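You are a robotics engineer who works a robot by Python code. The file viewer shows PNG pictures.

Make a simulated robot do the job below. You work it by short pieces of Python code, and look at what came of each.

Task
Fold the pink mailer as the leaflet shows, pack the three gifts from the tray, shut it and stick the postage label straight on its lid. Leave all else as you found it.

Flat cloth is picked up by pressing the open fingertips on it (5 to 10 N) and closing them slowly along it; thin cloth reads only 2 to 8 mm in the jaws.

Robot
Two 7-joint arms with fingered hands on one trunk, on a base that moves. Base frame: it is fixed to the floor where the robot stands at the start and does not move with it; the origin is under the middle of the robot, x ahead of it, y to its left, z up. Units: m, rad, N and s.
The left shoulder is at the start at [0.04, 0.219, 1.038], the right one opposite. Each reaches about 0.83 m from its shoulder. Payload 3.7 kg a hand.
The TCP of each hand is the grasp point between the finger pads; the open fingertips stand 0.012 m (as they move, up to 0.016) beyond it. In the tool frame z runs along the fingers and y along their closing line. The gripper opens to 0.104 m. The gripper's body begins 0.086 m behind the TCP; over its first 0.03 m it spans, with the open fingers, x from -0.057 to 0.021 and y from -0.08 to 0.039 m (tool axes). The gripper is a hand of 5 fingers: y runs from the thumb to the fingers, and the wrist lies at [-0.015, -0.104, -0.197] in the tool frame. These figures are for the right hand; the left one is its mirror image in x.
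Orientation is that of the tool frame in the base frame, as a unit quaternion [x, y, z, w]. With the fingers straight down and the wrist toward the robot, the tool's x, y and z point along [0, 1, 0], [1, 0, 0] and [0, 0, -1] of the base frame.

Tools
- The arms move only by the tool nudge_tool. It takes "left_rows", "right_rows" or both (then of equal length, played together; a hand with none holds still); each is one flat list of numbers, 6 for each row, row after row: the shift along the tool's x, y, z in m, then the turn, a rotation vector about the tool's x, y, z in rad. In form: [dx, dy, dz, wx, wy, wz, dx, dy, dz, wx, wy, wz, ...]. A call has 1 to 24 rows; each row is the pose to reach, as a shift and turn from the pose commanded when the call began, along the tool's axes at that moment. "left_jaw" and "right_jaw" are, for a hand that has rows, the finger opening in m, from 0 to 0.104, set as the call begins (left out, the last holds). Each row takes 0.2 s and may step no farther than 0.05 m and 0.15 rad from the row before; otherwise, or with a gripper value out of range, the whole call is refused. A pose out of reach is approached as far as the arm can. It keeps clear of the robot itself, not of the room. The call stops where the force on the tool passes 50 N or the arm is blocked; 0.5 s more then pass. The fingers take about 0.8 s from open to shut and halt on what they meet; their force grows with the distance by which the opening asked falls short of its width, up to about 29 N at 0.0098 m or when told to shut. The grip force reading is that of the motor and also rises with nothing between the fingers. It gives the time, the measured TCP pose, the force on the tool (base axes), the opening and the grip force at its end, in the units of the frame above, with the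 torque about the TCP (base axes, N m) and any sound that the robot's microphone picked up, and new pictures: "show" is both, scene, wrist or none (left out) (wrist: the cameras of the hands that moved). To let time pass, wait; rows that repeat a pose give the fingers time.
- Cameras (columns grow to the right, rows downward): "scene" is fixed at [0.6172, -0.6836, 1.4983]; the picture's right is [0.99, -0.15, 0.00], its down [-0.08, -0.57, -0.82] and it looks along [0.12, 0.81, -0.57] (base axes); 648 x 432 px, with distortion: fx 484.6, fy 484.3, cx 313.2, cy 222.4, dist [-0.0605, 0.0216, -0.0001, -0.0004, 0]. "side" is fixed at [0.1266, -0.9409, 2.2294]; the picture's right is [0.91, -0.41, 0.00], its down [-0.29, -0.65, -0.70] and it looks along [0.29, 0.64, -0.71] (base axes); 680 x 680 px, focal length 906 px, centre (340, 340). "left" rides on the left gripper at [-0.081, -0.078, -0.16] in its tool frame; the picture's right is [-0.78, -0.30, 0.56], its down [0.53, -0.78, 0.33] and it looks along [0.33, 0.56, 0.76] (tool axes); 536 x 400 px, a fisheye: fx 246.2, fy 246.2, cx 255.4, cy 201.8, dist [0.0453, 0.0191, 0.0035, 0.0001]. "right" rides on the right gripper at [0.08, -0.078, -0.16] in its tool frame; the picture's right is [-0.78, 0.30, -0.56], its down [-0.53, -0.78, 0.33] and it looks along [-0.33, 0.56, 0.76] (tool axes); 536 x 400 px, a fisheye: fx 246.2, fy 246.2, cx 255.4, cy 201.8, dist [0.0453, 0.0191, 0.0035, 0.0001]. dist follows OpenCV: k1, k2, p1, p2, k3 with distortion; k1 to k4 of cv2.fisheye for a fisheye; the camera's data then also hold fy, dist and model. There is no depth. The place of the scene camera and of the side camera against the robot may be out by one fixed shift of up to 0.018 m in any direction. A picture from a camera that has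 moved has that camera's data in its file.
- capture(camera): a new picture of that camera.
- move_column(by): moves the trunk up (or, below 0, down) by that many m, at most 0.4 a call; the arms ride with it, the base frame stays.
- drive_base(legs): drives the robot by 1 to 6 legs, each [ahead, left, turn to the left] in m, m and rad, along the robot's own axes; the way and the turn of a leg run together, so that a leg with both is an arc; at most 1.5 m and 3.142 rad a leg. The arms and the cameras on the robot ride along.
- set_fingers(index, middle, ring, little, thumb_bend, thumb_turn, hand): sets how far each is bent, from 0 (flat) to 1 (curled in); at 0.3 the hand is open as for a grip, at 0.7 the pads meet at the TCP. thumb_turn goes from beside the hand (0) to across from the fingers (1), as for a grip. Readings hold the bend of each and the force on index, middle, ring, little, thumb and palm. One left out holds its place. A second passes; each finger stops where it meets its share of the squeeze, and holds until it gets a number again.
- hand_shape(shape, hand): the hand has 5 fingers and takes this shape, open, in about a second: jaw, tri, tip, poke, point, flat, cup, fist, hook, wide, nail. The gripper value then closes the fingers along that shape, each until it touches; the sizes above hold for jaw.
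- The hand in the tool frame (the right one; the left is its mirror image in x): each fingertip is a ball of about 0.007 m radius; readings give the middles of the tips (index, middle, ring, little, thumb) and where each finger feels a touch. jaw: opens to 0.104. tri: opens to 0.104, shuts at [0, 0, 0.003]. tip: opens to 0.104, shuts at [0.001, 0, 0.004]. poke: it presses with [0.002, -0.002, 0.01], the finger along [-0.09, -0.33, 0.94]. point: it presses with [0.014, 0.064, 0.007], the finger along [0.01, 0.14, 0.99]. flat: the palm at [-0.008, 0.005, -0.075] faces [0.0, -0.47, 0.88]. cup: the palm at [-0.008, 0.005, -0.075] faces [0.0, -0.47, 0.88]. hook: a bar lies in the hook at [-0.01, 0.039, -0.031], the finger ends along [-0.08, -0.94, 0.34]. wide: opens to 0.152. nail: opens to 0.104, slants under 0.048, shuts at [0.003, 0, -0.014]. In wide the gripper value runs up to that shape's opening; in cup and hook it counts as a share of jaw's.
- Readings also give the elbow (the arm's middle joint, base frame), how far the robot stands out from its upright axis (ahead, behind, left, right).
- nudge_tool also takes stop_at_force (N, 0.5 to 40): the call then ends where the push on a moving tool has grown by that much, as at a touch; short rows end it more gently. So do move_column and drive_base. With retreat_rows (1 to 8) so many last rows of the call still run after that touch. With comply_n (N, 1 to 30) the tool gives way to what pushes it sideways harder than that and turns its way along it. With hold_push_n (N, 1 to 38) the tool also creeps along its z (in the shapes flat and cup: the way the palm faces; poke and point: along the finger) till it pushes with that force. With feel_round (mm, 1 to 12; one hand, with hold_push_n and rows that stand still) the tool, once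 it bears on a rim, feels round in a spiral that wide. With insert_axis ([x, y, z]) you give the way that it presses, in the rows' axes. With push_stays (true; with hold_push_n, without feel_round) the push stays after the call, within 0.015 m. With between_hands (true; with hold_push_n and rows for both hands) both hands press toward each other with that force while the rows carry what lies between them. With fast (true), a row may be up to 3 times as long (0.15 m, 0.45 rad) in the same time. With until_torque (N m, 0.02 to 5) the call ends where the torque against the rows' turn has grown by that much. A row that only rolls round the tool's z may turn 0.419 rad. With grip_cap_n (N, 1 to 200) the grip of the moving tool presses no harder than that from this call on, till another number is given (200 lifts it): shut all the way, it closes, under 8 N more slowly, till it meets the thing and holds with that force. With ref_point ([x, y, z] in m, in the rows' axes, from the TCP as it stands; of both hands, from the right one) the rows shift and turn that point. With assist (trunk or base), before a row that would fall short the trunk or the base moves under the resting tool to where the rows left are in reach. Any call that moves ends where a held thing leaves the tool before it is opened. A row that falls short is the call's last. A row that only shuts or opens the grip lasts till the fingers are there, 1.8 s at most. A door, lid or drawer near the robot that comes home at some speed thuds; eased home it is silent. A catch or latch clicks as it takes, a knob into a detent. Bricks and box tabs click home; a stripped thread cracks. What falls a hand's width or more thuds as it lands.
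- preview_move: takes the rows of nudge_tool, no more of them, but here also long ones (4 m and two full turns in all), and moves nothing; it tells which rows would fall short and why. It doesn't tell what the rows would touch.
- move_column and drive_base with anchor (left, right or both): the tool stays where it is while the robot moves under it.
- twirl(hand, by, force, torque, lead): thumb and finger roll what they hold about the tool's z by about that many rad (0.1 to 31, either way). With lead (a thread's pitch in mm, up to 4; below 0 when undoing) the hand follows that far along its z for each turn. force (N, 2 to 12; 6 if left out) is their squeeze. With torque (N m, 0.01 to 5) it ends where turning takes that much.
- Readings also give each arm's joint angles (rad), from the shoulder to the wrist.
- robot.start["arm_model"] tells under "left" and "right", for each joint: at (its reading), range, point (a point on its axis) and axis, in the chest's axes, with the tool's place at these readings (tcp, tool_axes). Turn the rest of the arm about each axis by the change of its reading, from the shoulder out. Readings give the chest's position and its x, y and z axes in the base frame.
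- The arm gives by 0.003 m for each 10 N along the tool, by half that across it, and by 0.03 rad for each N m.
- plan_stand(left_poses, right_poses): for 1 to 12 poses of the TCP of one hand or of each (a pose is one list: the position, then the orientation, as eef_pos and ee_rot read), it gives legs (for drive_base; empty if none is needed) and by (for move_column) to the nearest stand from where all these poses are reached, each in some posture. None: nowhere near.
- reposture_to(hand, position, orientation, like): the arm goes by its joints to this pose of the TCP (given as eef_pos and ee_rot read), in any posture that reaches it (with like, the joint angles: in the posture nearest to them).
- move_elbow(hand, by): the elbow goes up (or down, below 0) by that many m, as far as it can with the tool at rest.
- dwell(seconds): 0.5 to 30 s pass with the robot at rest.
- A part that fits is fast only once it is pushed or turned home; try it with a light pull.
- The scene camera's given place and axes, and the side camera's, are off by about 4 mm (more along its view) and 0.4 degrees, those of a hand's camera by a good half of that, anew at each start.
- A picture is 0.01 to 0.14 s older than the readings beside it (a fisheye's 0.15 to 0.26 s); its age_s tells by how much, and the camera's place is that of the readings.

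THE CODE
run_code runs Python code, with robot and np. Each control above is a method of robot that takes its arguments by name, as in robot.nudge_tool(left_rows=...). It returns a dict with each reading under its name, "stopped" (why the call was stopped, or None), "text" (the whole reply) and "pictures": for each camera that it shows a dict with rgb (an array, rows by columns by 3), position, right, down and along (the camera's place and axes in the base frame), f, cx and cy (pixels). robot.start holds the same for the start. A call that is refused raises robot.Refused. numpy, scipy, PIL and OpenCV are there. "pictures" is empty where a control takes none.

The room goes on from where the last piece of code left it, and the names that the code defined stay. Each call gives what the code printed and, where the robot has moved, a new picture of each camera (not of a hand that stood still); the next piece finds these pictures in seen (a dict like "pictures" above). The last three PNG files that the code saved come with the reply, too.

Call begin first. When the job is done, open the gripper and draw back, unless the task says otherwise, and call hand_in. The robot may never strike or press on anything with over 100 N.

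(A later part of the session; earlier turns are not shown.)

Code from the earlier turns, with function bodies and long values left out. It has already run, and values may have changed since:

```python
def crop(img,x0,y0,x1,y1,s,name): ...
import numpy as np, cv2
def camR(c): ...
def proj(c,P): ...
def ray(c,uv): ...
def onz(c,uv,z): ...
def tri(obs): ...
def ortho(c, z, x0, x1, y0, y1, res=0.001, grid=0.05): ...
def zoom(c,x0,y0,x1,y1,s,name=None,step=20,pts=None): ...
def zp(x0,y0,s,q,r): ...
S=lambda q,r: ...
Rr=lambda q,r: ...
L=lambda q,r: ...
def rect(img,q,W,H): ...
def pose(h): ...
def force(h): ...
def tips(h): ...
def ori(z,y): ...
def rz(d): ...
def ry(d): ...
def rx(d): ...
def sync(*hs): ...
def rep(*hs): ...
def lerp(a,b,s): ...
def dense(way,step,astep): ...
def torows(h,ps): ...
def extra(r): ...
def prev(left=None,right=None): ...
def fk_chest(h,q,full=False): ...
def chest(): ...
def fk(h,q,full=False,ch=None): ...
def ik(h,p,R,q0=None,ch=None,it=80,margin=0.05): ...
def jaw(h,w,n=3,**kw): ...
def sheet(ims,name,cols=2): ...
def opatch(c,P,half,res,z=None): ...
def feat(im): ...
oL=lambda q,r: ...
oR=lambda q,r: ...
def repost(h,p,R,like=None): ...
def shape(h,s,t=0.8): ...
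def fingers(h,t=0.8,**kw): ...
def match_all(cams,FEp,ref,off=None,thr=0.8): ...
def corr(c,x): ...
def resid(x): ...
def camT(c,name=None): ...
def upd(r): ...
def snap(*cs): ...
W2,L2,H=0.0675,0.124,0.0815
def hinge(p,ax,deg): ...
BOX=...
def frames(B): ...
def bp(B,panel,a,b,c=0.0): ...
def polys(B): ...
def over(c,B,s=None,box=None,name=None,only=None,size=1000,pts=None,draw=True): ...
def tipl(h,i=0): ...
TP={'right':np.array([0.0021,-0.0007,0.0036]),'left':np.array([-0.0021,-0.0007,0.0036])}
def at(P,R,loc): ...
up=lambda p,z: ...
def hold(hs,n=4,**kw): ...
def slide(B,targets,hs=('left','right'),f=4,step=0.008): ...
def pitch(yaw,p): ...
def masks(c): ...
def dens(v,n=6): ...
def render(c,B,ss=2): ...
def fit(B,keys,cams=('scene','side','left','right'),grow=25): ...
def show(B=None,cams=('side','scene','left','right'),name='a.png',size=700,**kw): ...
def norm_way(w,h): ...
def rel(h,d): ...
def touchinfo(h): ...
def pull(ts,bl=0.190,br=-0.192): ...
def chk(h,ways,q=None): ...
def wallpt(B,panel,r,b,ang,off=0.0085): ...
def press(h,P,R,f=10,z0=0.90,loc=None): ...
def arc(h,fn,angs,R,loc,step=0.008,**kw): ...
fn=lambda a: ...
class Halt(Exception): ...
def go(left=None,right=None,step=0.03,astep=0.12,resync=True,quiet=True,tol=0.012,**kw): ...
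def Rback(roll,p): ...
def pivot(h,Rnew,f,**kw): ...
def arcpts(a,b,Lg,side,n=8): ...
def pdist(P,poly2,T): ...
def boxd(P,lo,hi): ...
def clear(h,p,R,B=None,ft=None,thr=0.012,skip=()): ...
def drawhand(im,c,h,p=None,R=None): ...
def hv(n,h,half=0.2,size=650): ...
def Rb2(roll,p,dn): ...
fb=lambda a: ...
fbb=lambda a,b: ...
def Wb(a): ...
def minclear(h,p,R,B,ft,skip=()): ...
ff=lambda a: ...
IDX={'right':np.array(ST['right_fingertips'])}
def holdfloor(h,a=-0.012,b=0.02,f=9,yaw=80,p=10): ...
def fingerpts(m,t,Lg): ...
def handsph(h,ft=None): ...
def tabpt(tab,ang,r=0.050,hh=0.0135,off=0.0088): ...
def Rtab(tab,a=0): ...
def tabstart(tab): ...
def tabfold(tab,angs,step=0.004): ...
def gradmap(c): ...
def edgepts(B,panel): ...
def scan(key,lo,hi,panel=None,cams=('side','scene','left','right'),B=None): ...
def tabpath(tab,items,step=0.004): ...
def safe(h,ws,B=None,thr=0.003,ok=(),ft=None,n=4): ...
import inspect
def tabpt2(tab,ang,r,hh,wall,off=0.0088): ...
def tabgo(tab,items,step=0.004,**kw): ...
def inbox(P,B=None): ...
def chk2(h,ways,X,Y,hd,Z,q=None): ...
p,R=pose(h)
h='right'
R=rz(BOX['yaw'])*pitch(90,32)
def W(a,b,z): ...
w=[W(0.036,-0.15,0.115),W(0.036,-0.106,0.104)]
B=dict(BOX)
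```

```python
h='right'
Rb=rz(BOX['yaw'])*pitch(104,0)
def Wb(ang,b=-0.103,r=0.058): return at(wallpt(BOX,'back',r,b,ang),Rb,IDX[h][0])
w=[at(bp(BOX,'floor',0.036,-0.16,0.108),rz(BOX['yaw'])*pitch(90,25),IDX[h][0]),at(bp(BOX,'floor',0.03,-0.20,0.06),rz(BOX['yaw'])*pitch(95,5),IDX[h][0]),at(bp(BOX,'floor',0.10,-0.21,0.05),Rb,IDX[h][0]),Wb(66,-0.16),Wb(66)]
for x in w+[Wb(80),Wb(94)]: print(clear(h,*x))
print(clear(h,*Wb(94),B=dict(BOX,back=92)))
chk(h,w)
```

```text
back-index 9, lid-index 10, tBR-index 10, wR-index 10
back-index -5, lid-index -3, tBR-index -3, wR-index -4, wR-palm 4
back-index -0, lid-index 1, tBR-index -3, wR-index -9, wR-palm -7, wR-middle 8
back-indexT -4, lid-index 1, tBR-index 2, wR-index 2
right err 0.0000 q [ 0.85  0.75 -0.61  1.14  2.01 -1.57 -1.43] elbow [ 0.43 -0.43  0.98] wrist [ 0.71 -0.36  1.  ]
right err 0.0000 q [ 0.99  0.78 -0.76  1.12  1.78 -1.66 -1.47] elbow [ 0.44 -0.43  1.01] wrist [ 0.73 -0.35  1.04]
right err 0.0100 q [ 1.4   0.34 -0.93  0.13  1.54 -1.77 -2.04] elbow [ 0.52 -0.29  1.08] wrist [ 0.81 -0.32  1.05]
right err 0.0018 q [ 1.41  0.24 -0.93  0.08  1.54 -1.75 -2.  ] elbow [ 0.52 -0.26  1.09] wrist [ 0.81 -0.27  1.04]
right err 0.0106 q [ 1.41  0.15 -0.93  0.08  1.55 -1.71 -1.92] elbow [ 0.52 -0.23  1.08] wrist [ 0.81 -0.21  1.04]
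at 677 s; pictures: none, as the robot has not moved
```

```python
Rb=rz(BOX['yaw'])*pitch(88,25)
def Wb(ang,b=-0.14,r=0.165): return at(bp(dict(BOX,back=ang,lid=0),'back',W2+r,b,-0.0085),Rb,IDX[h][0])
w=[at(bp(BOX,'floor',0.036,-0.15,0.115),rz(BOX['yaw'])*pitch(90,30),IDX[h][0]),at(bp(BOX,'floor',0.05,-0.21,0.155),Rb,IDX[h][0]),Wb(73,-0.21),Wb(73)]
for x in w: print(clear(h,*x))
print(clear(h,*Wb(94),B=dict(BOX,back=93)))
chk(h,w)
safe(h,w,thr=0.001); go(right=w,step=0.02); touchinfo(h)
go(right=[Wb(a) for a in (80,86,92,97)],step=0.005,resync=False); touchinfo(h)
snap('side','scene'); B=dict(BOX,back=90); fit(B,['back','lid'],cams=('side','scene')); show(B,cams=('side','scene'))
```

```text
wR-index 6
wR-index -5
right err 0.0000 q [ 0.82  0.73 -0.58  1.13  2.07 -1.56 -1.45] elbow [ 0.43 -0.42  0.97] wrist [ 0.71 -0.35  0.99]
right err 0.0001 q [ 0.97  0.79 -0.59  1.02  2.03 -1.69 -1.43] elbow [ 0.44 -0.43  1.01] wrist [ 0.73 -0.41  1.05]
right err 0.0055 q [ 1.39  0.45 -0.73  0.13  1.83 -1.84 -1.81] elbow [ 0.51 -0.33  1.08] wrist [ 0.8  -0.39  1.05]
right err 0.0157 q [ 1.41  0.32 -0.74  0.08  1.84 -1.79 -1.78] elbow [ 0.52 -0.29  1.09] wrist [ 0.81 -0.32  1.04]
Traceback (most recent call last):
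  File "code96", line 7, in <module>
    safe(h,w,thr=0.001); go(right=w,step=0.02); touchinfo(h)
    ~~~~^^^^^^^^^^^^^^^
  File "code77", line 11, in safe
    if bad: raise Halt(str(bad))
            ^^^^^^^^^^^^^^^^^^^^
Halt: ['right hand would fall short: row 3 (row 3: the arm is stretched; short by 0.013 m and 0.0 rad; another posture of the arm reaches the last pose; with assist the robot looks for a place from which the rows are in reach)\nright fingertips at the last pose, as now bent (base frame): [[0.707, 0.128, 0.97']
at 677 s; pictures: scene, side
```

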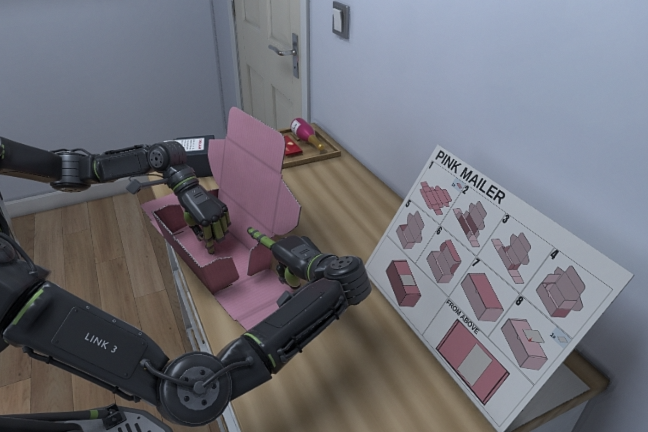

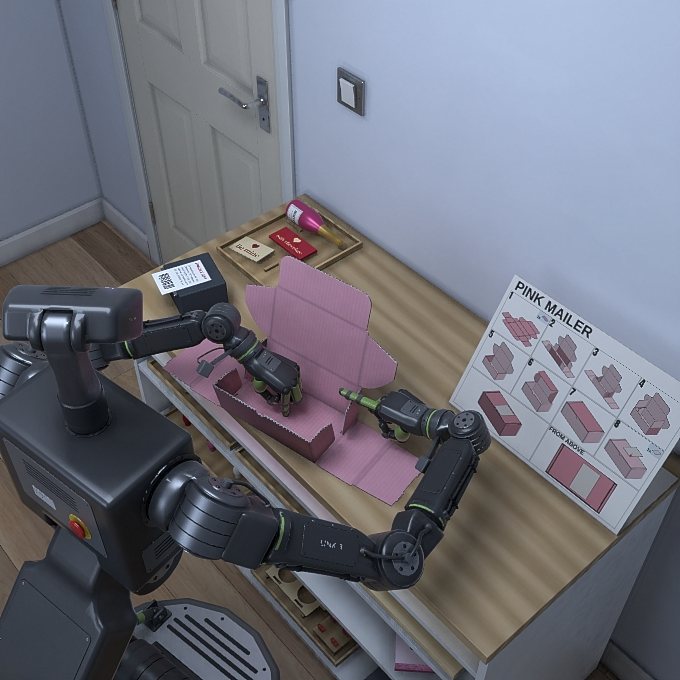

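```python
Rb=rz(BOX['yaw'])*pitch(73,25)
def Wb(ang,b=-0.162,r=0.155): return at(bp(dict(BOX,back=ang,lid=0),'back',W2+r,b,-0.0085),Rb,IDX[h][0])
w=[at(bp(BOX,'floor',0.036,-0.15,0.115),rz(BOX['yaw'])*pitch(85,30),IDX[h][0]),at(bp(BOX,'floor',0.05,-0.21,0.15),Rb,IDX[h][0]),Wb(72,-0.21),Wb(72)]
for x in w: print(clear(h,*x))
chk(h,w)
safe(h,w,thr=0.0); go(right=w,step=0.02); touchinfo(h)
go(right=[Wb(a) for a in (80,86,92,98)],step=0.005,resync=False); touchinfo(h)
snap('side','scene'); B=dict(BOX,back=90); fit(B,['back','lid','wR'],cams=('side','scene')); show(B,cams=('side','scene'))
```

```text
wR-index 4
right err 0.0000 q [ 0.73  0.78 -0.55  1.26  2.07 -1.45 -1.38] elbow [ 0.41 -0.44  0.96] wrist [ 0.69 -0.36  0.99]
right err 0.0000 q [ 0.7   0.98 -0.48  1.39  2.07 -1.35 -1.21] elbow [ 0.38 -0.48  0.99] wrist [ 0.66 -0.42  1.04]
right err 0.0000 q [ 0.97  0.75 -0.58  0.97  1.95 -1.47 -1.33] elbow [ 0.45 -0.42  1.  ] wrist [ 0.74 -0.4   1.04]
right err 0.0001 q [ 0.93  0.73 -0.59  1.12  1.93 -1.37 -1.22] elbow [ 0.44 -0.42  0.99] wrist [ 0.73 -0.35  1.04]
right F [-1.3  0.5  0.6] ff [0.1, 0.1, 0.1, 0.0, 0.0, 0.0] tip [ 0.7161 -0.0979  0.9675] touch []
right F [ 1.8  0.4 -0.2] ff [0.9, 0.1, 0.0, 0.0, 0.0, 0.1] tip [ 0.6506 -0.1116  0.9759] touch ['right_touch: [[0.0171, 0.0768, -0.0396], -, -, -, -]']
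{'back': 94.1423, 'lid': 0.6765, 'wR': 12.0642} 5308 -> 2129
at 684 s; pictures: scene, right, side, a.png
```

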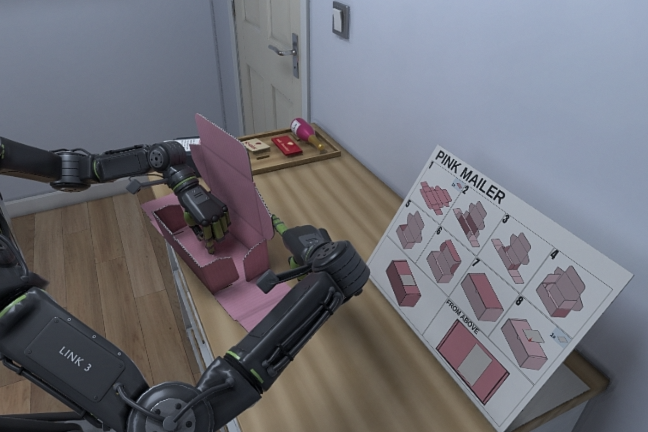

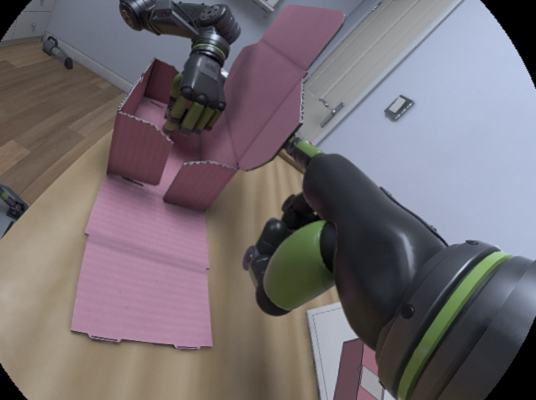

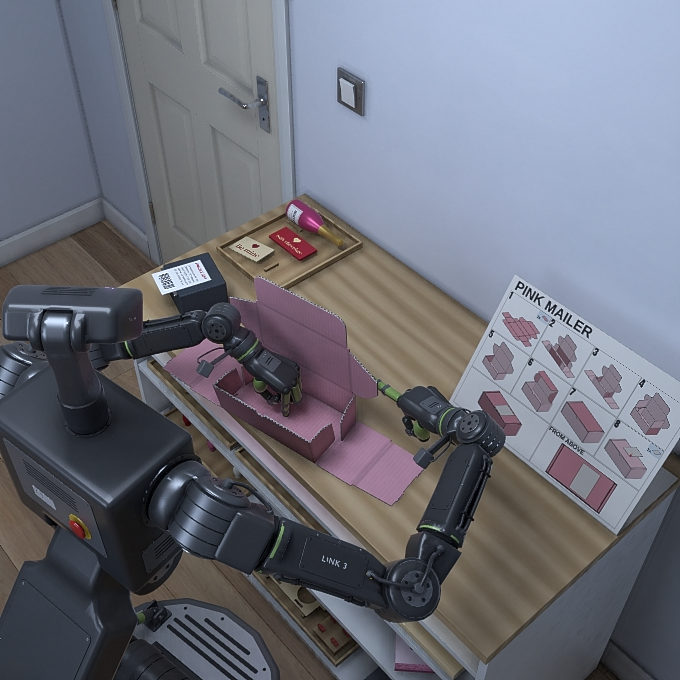

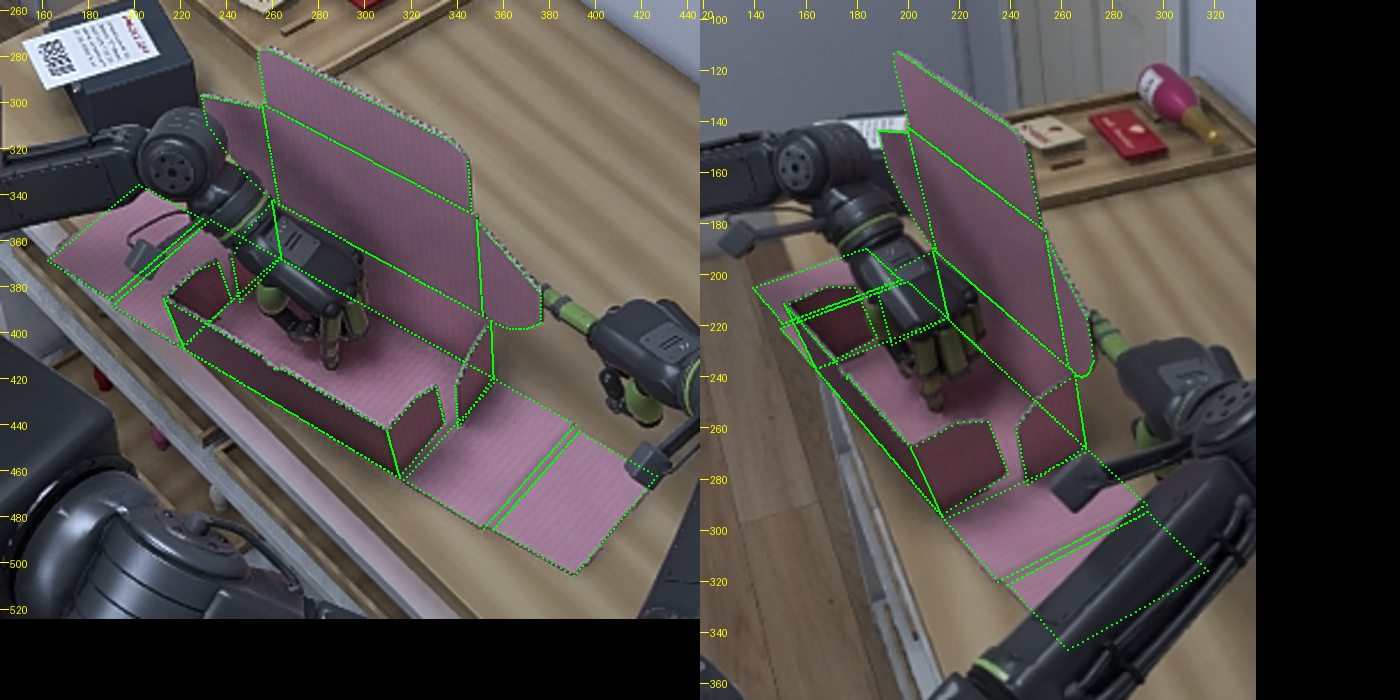

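```python
go(right=[Wb(a) for a in (92,86,80,75)],step=0.002,resync=False)
go(right=[Wb(75,-0.22)],step=0.02)
snap('side','scene'); fit(BOX,['back','lid','wR'],cams=('side','scene'))
Rf=rz(BOX['yaw'])*pitch(65,0)
def Wf(ang,b=-0.10,r=0.06): return at(wallpt(BOX,'front',r,b,ang),Rf,IDX[h][0])
w=[at(bp(BOX,'floor',-0.02,-0.21,0.12),rz(BOX['yaw'])*pitch(70,10),IDX[h][0]),at(bp(BOX,'floor',-0.10,-0.17,0.09),Rf,IDX[h][0]),Wf(70)]
for x in w+[Wf(80)]: print(clear(h,*x))
print(clear(h,*Wf(94),B=dict(BOX,front=93)))
safe(h,w,thr=0.002); go(right=w,step=0.025)
go(right=[Wf(a) for a in (78,86,92,97)],step=0.004,resync=False); touchinfo(h)
snap('side','scene'); B=dict(BOX); scan('front',70,100,cams=('side','scene'),B=B)
go(right=[Wf(a) for a in (92,86,80,74)],step=0.002,resync=False)
snap(); scan('front',70,100); fit(BOX,['x','y','yaw','back']); show()
```

```text
{'back': 90.7674, 'lid': -0.1894, 'wR': 3.0952} 11110 -> 3481


front-index 8, tFR-index 10
front-index -3, tFR-index 2
front-indexT -2, tFR-index 6
right F [-3.4 -1.3  0.3] ff [4.1, 0.0, 0.0, 0.0, 0.0, 0.0] tip [ 0.513  -0.0792  0.883 ] touch ['right_touch: [[0.0095, 0.104, -0.0244], -, -, -, -]']
front 95.0 {'side': (95.0, 1.04), 'scene': (95.0, 0.78)}
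front 91.0 {'side': (92.0, 1.08), 'scene': (91.0, 0.8), 'left': (91.0, 0.81), 'right': (92.0, 0.83)}
{'x': 0.5623, 'y': 0.0326, 'yaw': 14.7998, 'back': 88.3628} 14016 -> 7666
at 702 s; pictures: scene, right, side, a.png
```

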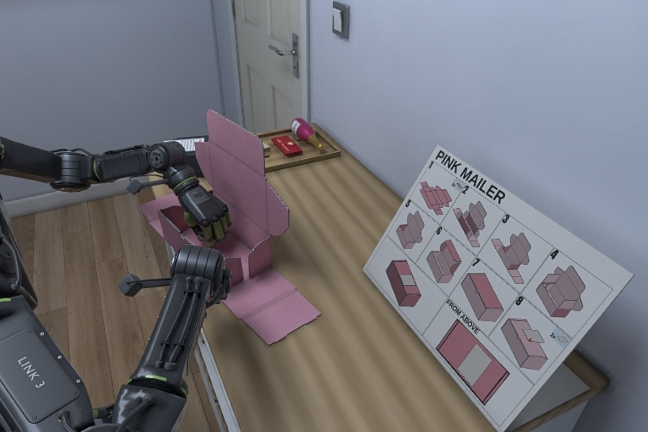

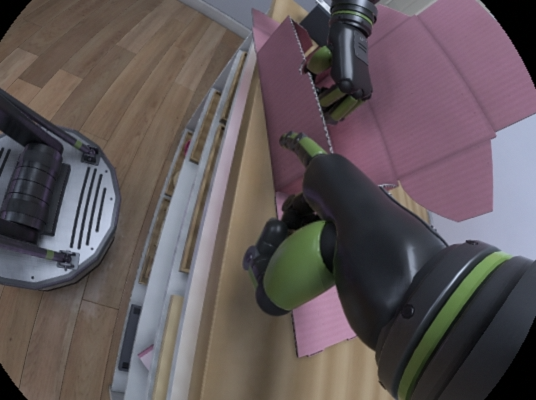

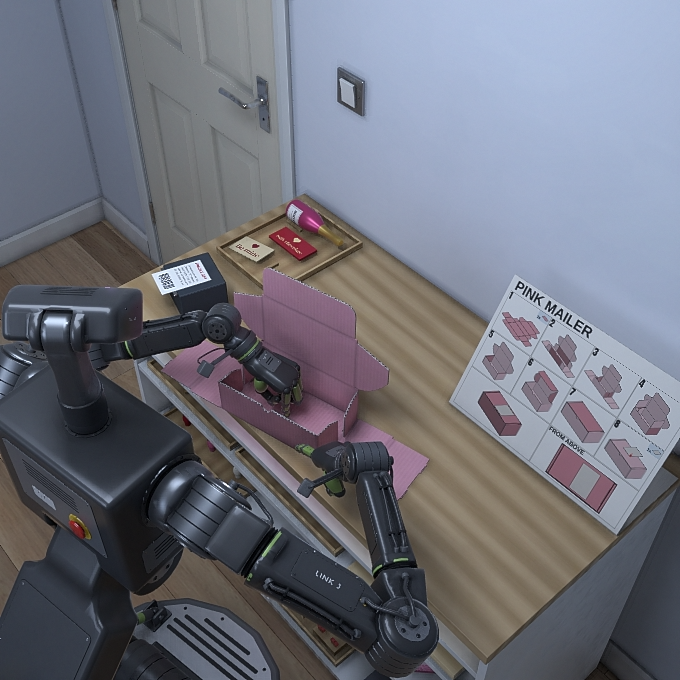

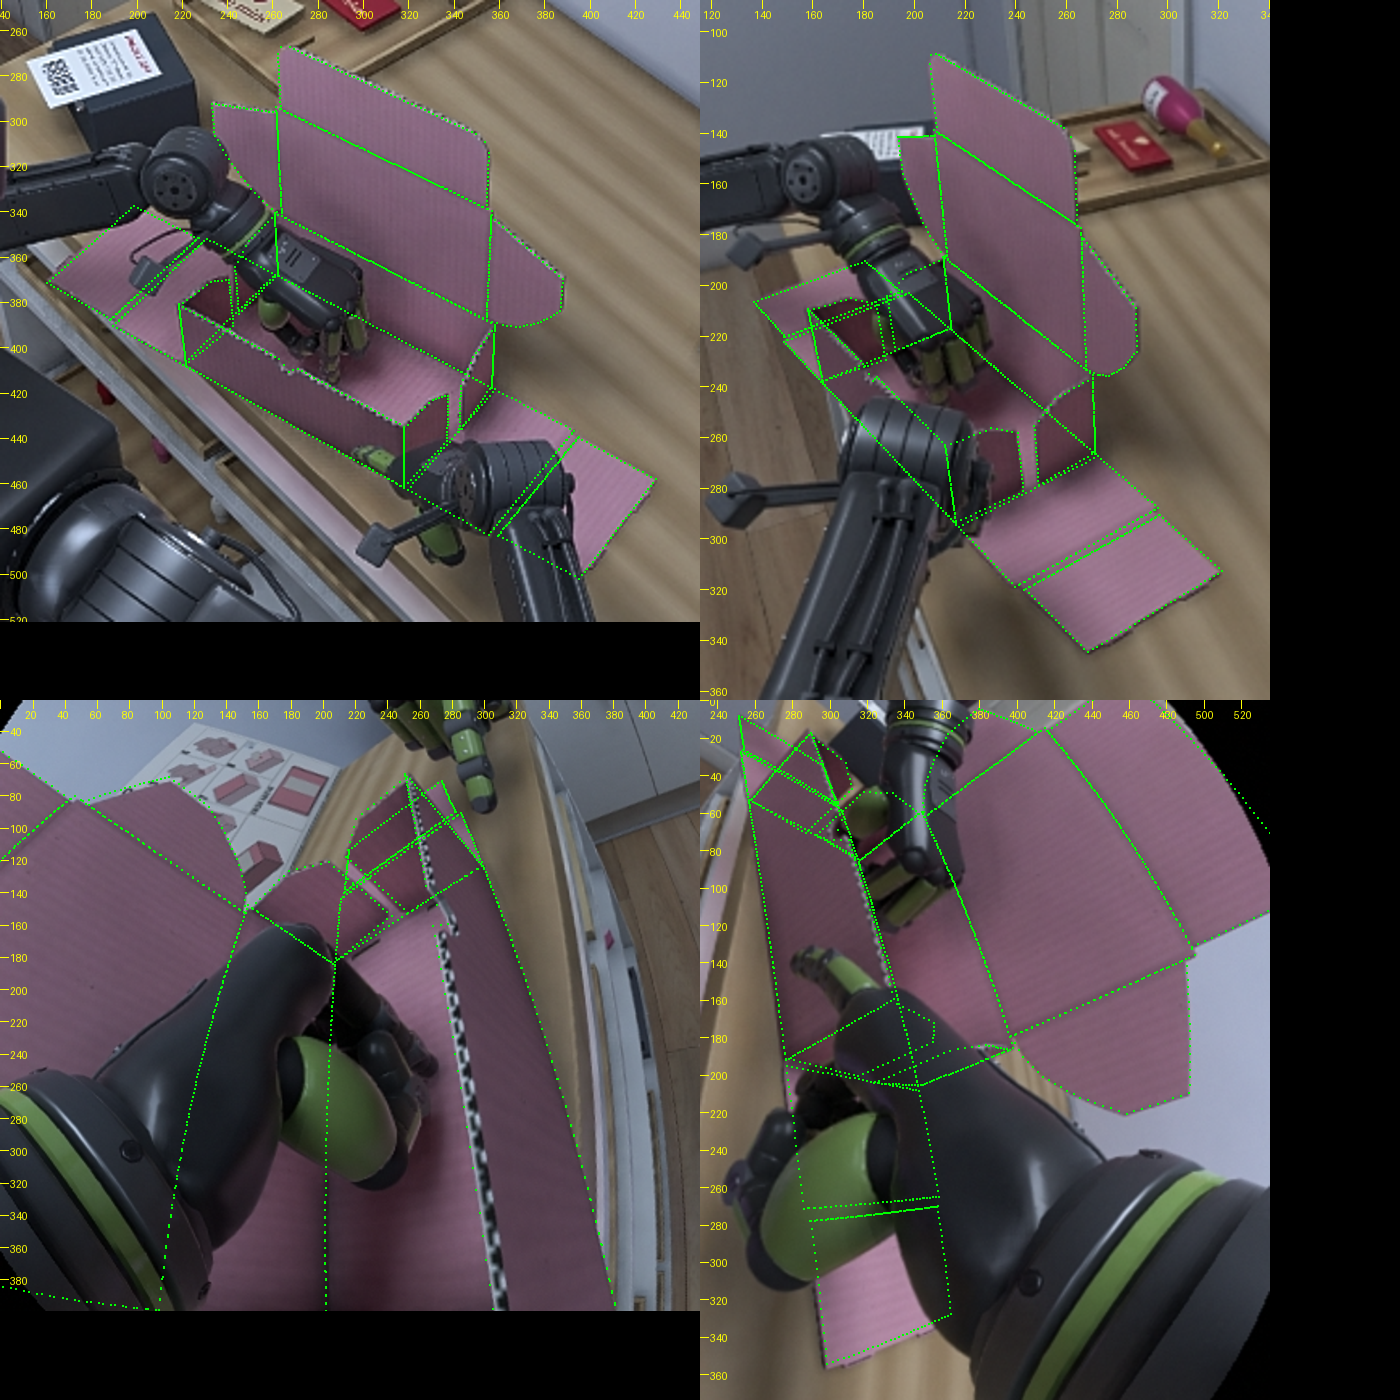

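```python
scan('front',70,100)
def letgo(h,dz=0.15):
    sync(h); p,R=pose(h); F=force(h); s=np.array([F[0],F[1],0])*0.0008
    go(**{h:[(p+s*0.5+[0,0,0.003],R),(p+s+[0,0,0.012],R)]},step=0.003,resync=False); sync(h); p,R=pose(h); go(**{h:(p+[0,0,dz],R)})
touchinfo('left'); print(clear('left',*pose('left')))
letgo('left',0.14)
p,R=pose('left'); w=[(np.array([0.42,0.27,0.99]),pitch(-60,15))]; safe('left',w); go(left=w)
p,R=pose('right'); go(right=(p+[-0.01,0,0.10],R))
shape('right','poke',0); fingers('left',1.0,index=0)
snap(); fit(BOX,['x','y','yaw','back']); scan('front',70,100); show()
```

```text
front 91.0 {'side': (90.0, 1.06), 'scene': (91.0, 0.77), 'left': (89.0, 0.92), 'right': (92.0, 0.82)}
left F [ 2.4 -0.8  8.9] ff [8.3, 0.0, 0.0, 0.1, 0.0, 0.1] tip [0.5526 0.0314 0.8291] touch ['left_touch: [[-0.0042, 0.0078, 0.0111], -, -, -, -]']
floor-indexT -0, table-indexT 2
{'x': 0.5626, 'y': 0.0328, 'yaw': 14.7404, 'back': 88.5772} 5245 -> 5191
front 90.0 {'side': (89.0, 0.95), 'scene': (90.0, 0.3), 'left': (90.0, 1.05), 'right': (90.0, 1.02)}
at 713 s; pictures: scene, right, left, side, a.png
```

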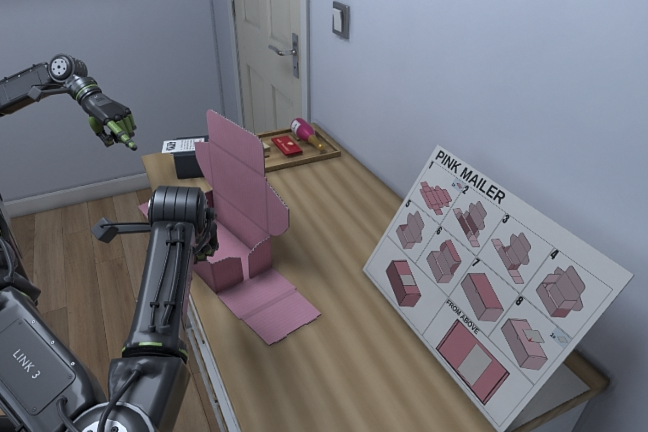

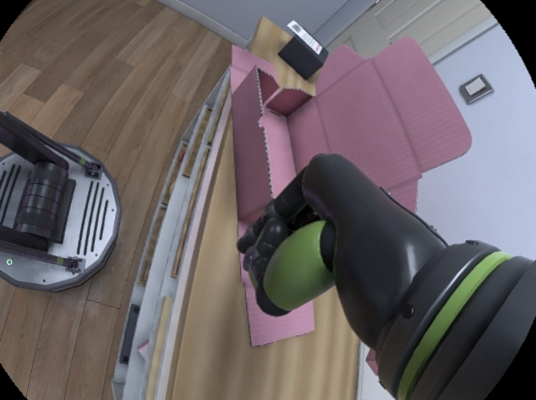

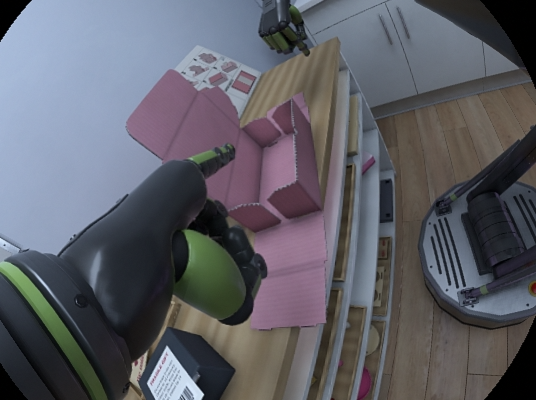

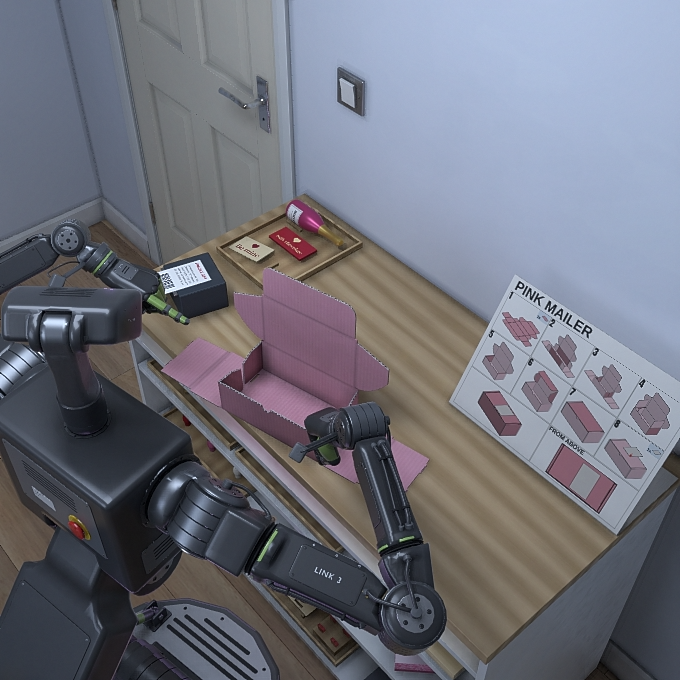

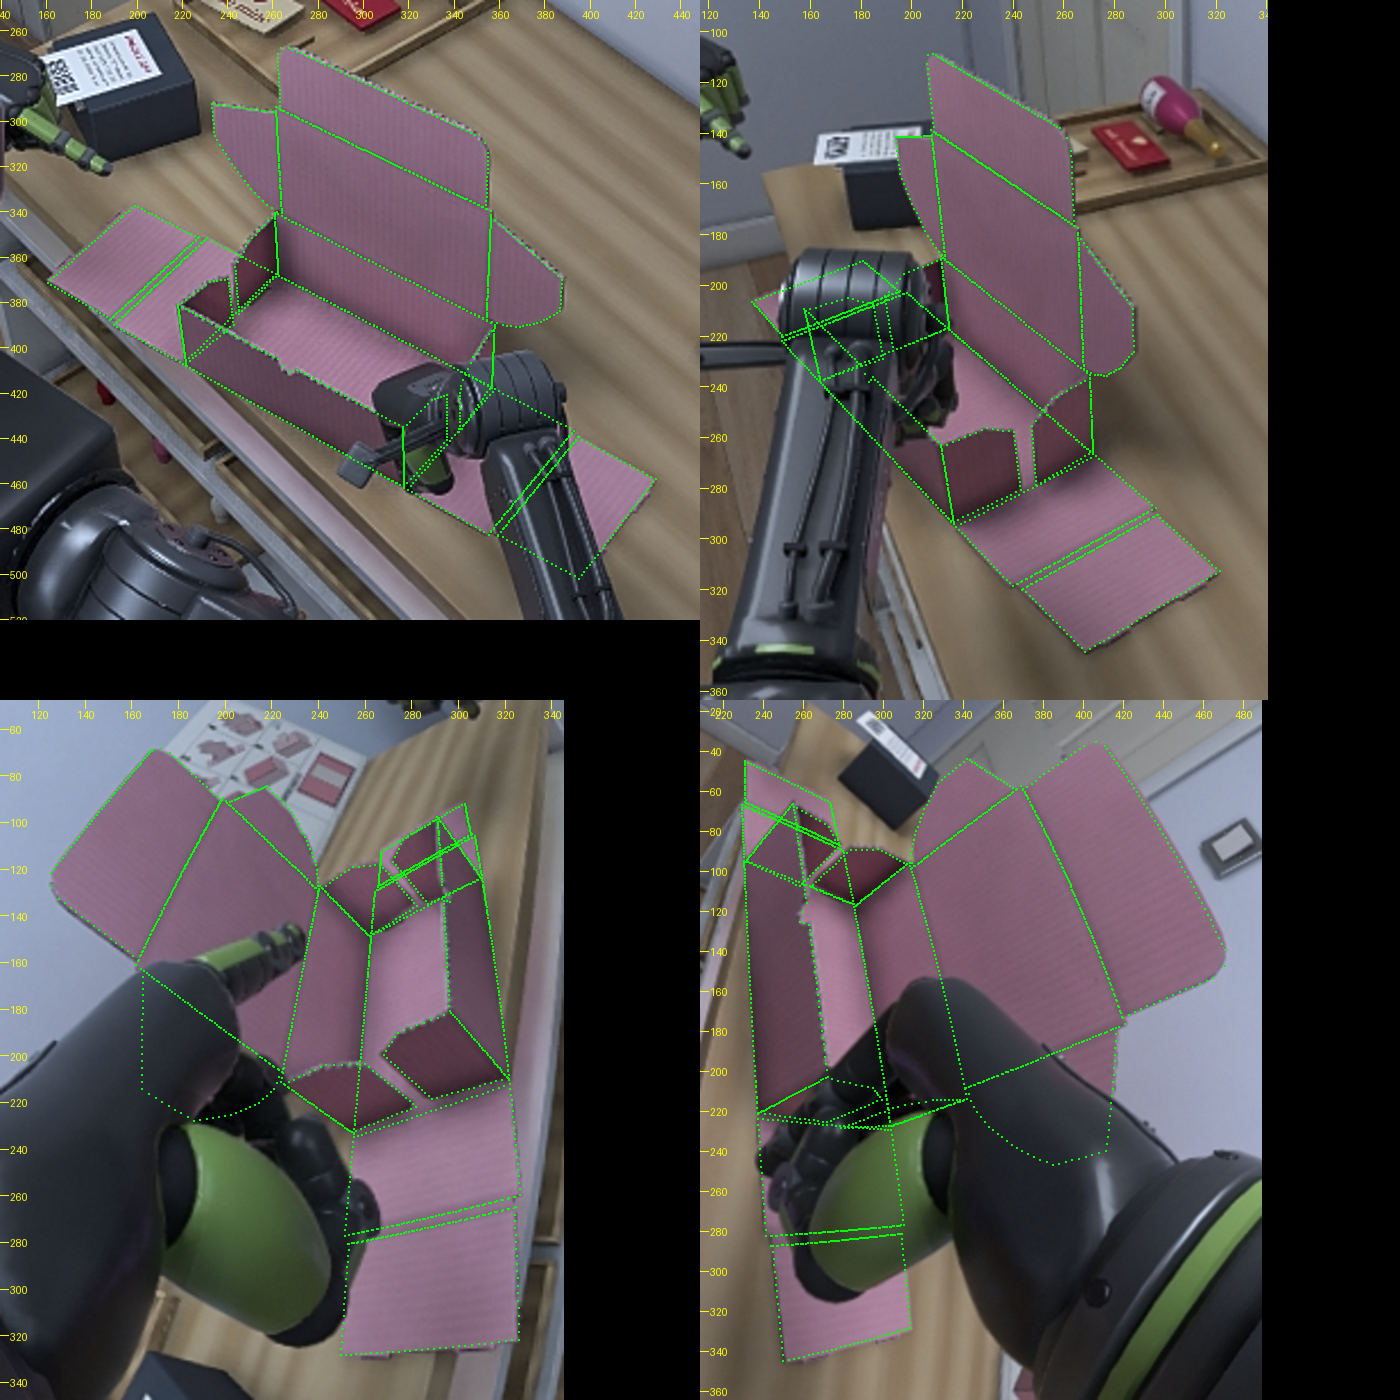

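```python
def flappt(s,th,a,r=0.138,off=0.0085):
    t=np.radians(th); return bp(BOX,'floor',a,s*(L2+r*np.cos(t)+off*np.sin(t)),r*np.sin(t)-off*np.cos(t))
def liftpose(s,th,r=0.138):
    h='left' if s>0 else 'right'
    a=np.interp(th,[0,30,70],[-0.046,-0.044,-0.025]); yaw=np.interp(th,[10,50],[-s*42,BOX['yaw']-s*80]); p=np.interp(th,[10,50,100],[42,28,10])
    return at(flappt(s,th,a,r),pitch(yaw,p),IDX[h][0])
for th in (-5,0,10,20,35,50,70,90,100):
    B=dict(BOX,oL=max(0,min(90,th-8)),sL=10 if th>10 else 0,iL=10 if th>10 else 0)
    print(th,flappt(1,th,-0.046),clear('left',*liftpose(1,th),B=B))
pre=liftpose(1,-6); pre0=(pre[0]+[-0.045,0.02,0],pre[1]); pre1=(pre0[0]+[0,0,0.09],pre[1])
print(clear('left',*pre0),'|',clear('left',*pre1))
chk('left',[pre1,pre0]+[liftpose(1,t) for t in (-5,20,50,100)])
for b in (-0.02,-0.03,-0.04):
  for yaw in (80,88):
    print(b,yaw,clear('right',*at(bp(BOX,'floor',-0.014,b,0.008),rz(BOX['yaw'])*pitch(yaw,10),TP['right']),thr=0.02))
```

```text
-5 [0.4518 0.2733 0.8005] iL-index 7
0 [0.4515 0.2745 0.8125] iL-index -4
10 [0.4516 0.2739 0.8366] iL-indexT -4
20 [0.4528 0.2693 0.8602] iL-index 4
35 [0.4566 0.2551 0.8932] iL-indexT 3
50 [0.4624 0.2331 0.9213] iL-indexT 2
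70 [0.4725 0.1944 0.9478] iL-indexT 1
90 [0.4844 0.1493 0.959 ] iL-indexT 0
100 [0.4905 0.126  0.9584] iL-indexT -5
 | 
Traceback (most recent call last):
  File "code100", line 12, in <module>
    chk('left',[pre1,pre0]+[liftpose(1,t) for t in (-5,20,50,100)])
    ~~~^^^^^^^^^^^^^^^^^^^^^^^^^^^^^^^^^^^^^^^^^^^^^^^^^^^^^^^^^^^^
  File "code33", line 7, in chk
    for p,R in norm_way(ways,h):
               ~~~~~~~~^^^^^^^^
  File "code23", line 9, in norm_way
    assert p.shape==(3,) and 0.2<p[0]<1.02 and -0.6<p[1]<0.7 and 0.72<p[2]<1.4,p
           ^^^^^^^^^^^^^^^^^^^^^^^^^^^^^^^^^^^^^^^^^^^^^^^^^^^^^^^^^^^^^^^^^^^
AssertionError: [0.3741 0.3386 0.7148]
at 713 s; pictures: none, as the robot has not moved
```

```python
src=inspect.getsource(norm_way); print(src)
exec(src.replace("0.72<p[2]<1.4","(0.72 if p[0]>0.45 else 0.68)<p[2]<1.4"))
chk('left',[pre1,pre0]+[liftpose(1,t) for t in (-5,20,50,100)])
for b in (-0.02,-0.03,-0.04):
  for yaw in (80,88):
    print(b,yaw,clear('right',*at(bp(BOX,'floor',-0.014,b,0.008),rz(BOX['yaw'])*pitch(yaw,10),TP['right']),thr=0.02))
```

```text
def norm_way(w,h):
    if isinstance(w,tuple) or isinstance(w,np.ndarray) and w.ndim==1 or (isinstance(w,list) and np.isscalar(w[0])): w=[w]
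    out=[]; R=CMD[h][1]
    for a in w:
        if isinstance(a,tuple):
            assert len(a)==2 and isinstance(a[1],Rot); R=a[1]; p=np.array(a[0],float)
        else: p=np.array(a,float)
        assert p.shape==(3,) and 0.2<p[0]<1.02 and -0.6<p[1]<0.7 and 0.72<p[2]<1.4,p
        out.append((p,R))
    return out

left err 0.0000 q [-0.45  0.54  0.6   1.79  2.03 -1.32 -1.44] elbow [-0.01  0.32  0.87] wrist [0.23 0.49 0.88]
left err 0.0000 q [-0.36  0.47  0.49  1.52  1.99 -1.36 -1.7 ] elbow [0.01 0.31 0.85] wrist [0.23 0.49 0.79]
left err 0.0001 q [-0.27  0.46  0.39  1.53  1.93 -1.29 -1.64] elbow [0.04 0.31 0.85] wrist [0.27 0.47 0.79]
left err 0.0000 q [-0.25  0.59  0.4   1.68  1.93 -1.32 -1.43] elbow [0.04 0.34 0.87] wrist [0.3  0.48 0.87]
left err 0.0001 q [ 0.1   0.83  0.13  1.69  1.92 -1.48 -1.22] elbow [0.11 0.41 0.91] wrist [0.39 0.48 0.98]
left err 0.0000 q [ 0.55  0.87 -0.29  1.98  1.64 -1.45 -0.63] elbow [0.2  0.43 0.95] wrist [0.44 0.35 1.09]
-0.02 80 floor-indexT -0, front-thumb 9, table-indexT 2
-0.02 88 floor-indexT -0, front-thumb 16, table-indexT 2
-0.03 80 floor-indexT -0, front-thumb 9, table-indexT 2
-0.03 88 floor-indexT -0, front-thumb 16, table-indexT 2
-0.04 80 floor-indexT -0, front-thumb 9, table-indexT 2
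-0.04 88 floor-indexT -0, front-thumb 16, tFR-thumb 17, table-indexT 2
at 713 s; pictures: none, as the robot has not moved
```

```python
p,R=pose('right'); go(right=at(bp(BOX,'floor',-0.03,-0.08,0.15),rz(BOX['yaw'])*pitch(86,10),TP['right']))
holdfloor('right',a=-0.014,b=-0.03,f=10,yaw=86)
mid=(np.array([0.37,0.35,0.90]),pitch(-48,30))
w=[mid,pre1,pre0,pre]; safe('left',w); go(left=w,step=0.025); touchinfo('left'); touchinfo('right')
snap(); fit(BOX,['x','y','yaw']); show()
```

```text
hold 
hold 
right F [-2.4  0.1 10.4] ff [9.7, 0.0, 0.0, 0.0, 0.0, 0.1] tip [ 0.5574 -0.0005  0.8301] touch ['right_touch: [[0.0052, 0.0043, 0.0111], -, -, -, -]']
left F [ 0.1 -0.3 -0.8] ff [0.0, 0.1, 0.0, 0.1, 0.0, 0.1] tip [0.4533 0.2725 0.7967] touch []
right F [-2.4 -0.2  9.9] ff [9.7, 0.0, 0.1, 0.0, 0.1, 0.0] tip [ 0.5545 -0.0001  0.8308] touch ['right_touch: [[0.0053, 0.0046, 0.0109], -, -, -, -]']
{'x': 0.5628, 'y': 0.0319, 'yaw': 14.7084} 7882 -> 7794
at 724 s; pictures: scene, right, left, side, a.png
```

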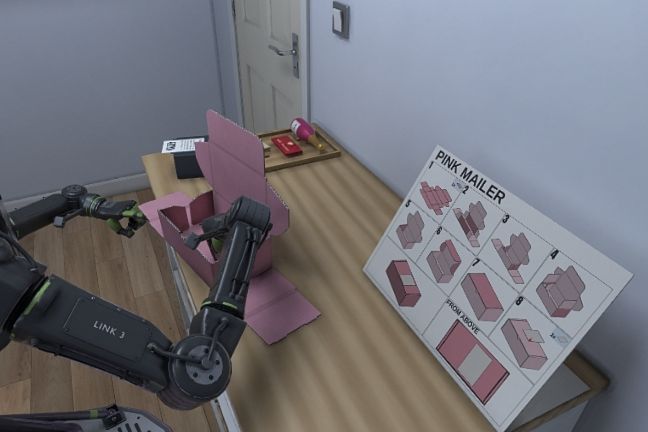

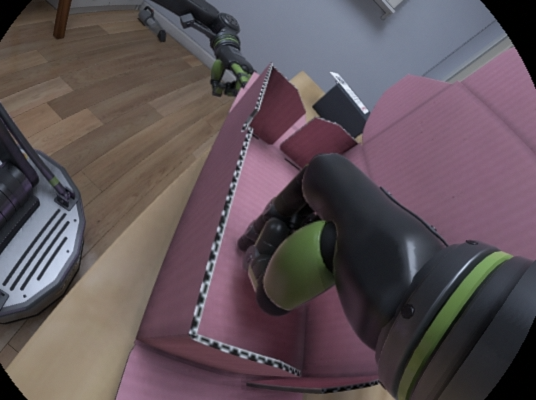

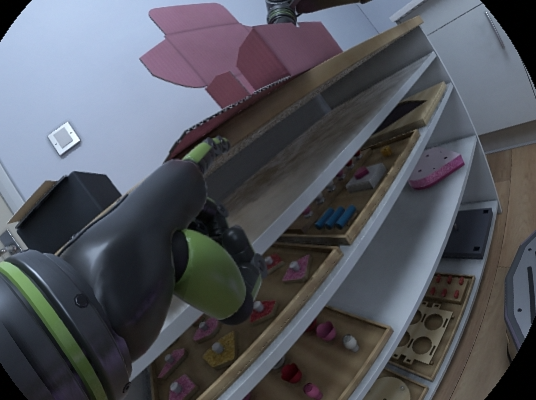

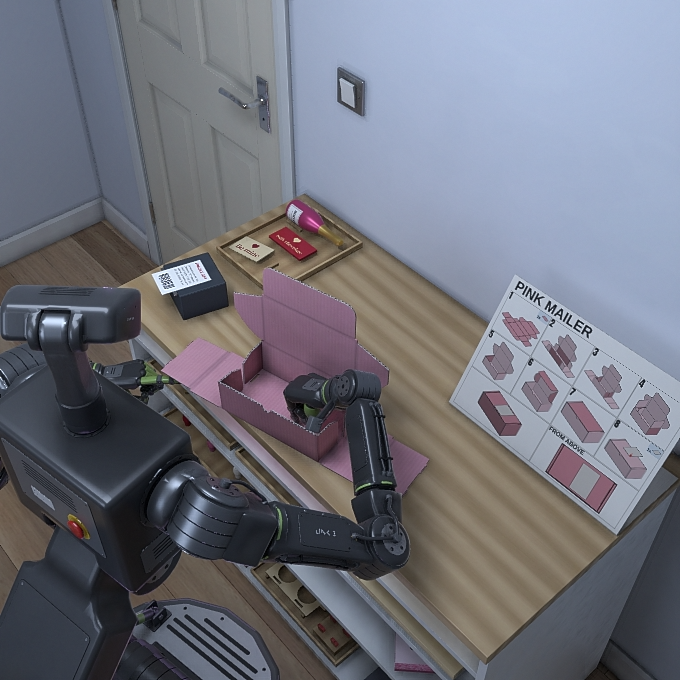

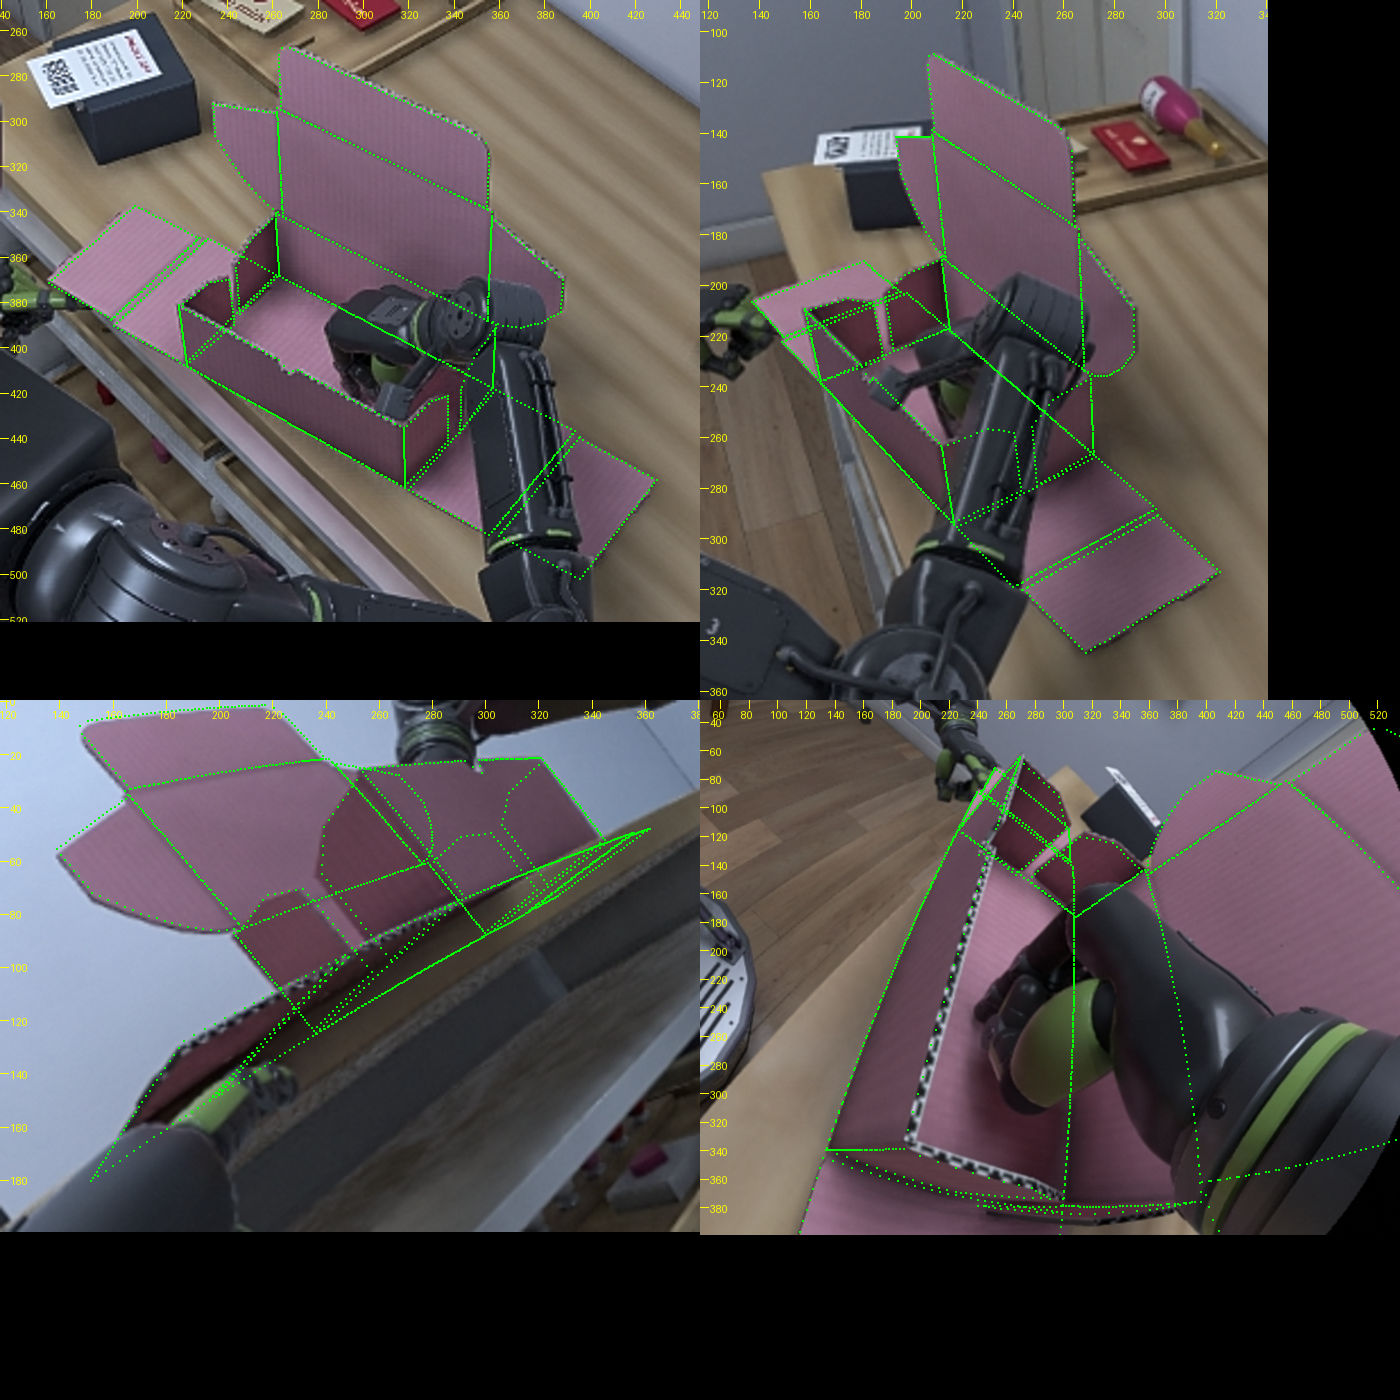

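```python
def lift(s,ths,r=0.138,step=0.007):
    h='left' if s>0 else 'right'
    go(**{h:[liftpose(s,t,r) for t in ths]},step=step,astep=0.06,resync=False); print(ths[-1],end=' '); touchinfo(h); print(inbox(tips(h)[0]))
sync('left'); lift(1,[0,10,20]); lift(1,[30,40,50]); touchinfo('right')
snap(); B=dict(BOX,oL=40,sL=12,iL=12); fit(B,['x','y','yaw','oL','sL','iL']); show(B)
```

```text
20 left F [-0.4  0.4 -1.1] ff [0.9, 0.0, 0.0, 0.1, 0.0, 0.0] tip [0.4578 0.2705 0.8675] touch ['left_touch: [[-0.016, 0.1094, -0.0336], -, -, -, -]']
[-0.041   0.2575  0.0465]
50 left F [-0.7  1.1 -0.9] ff [0.6, 0.1, 0.0, 0.0, 0.0, 0.0] tip [0.4726 0.2369 0.9126] touch ['left_touch: [[-0.0187, 0.0978, -0.0173], -, -, -, -]']
[-0.0353  0.2211  0.0916]
right F [-1.8 -2.2  9.1] ff [9.7, 0.1, 0.1, 0.1, 0.0, 0.0] tip [0.5576 0.0024 0.8303] touch ['right_touch: [[0.0046, 0.0067, 0.011], -, -, -, -]']
{'x': 0.563, 'y': 0.0318, 'yaw': 14.4675, 'oL': 42.6854, 'sL': 3.5906, 'iL': 12.3176} 8651 -> 8323
at 730 s; pictures: scene, left, side, a.png
```

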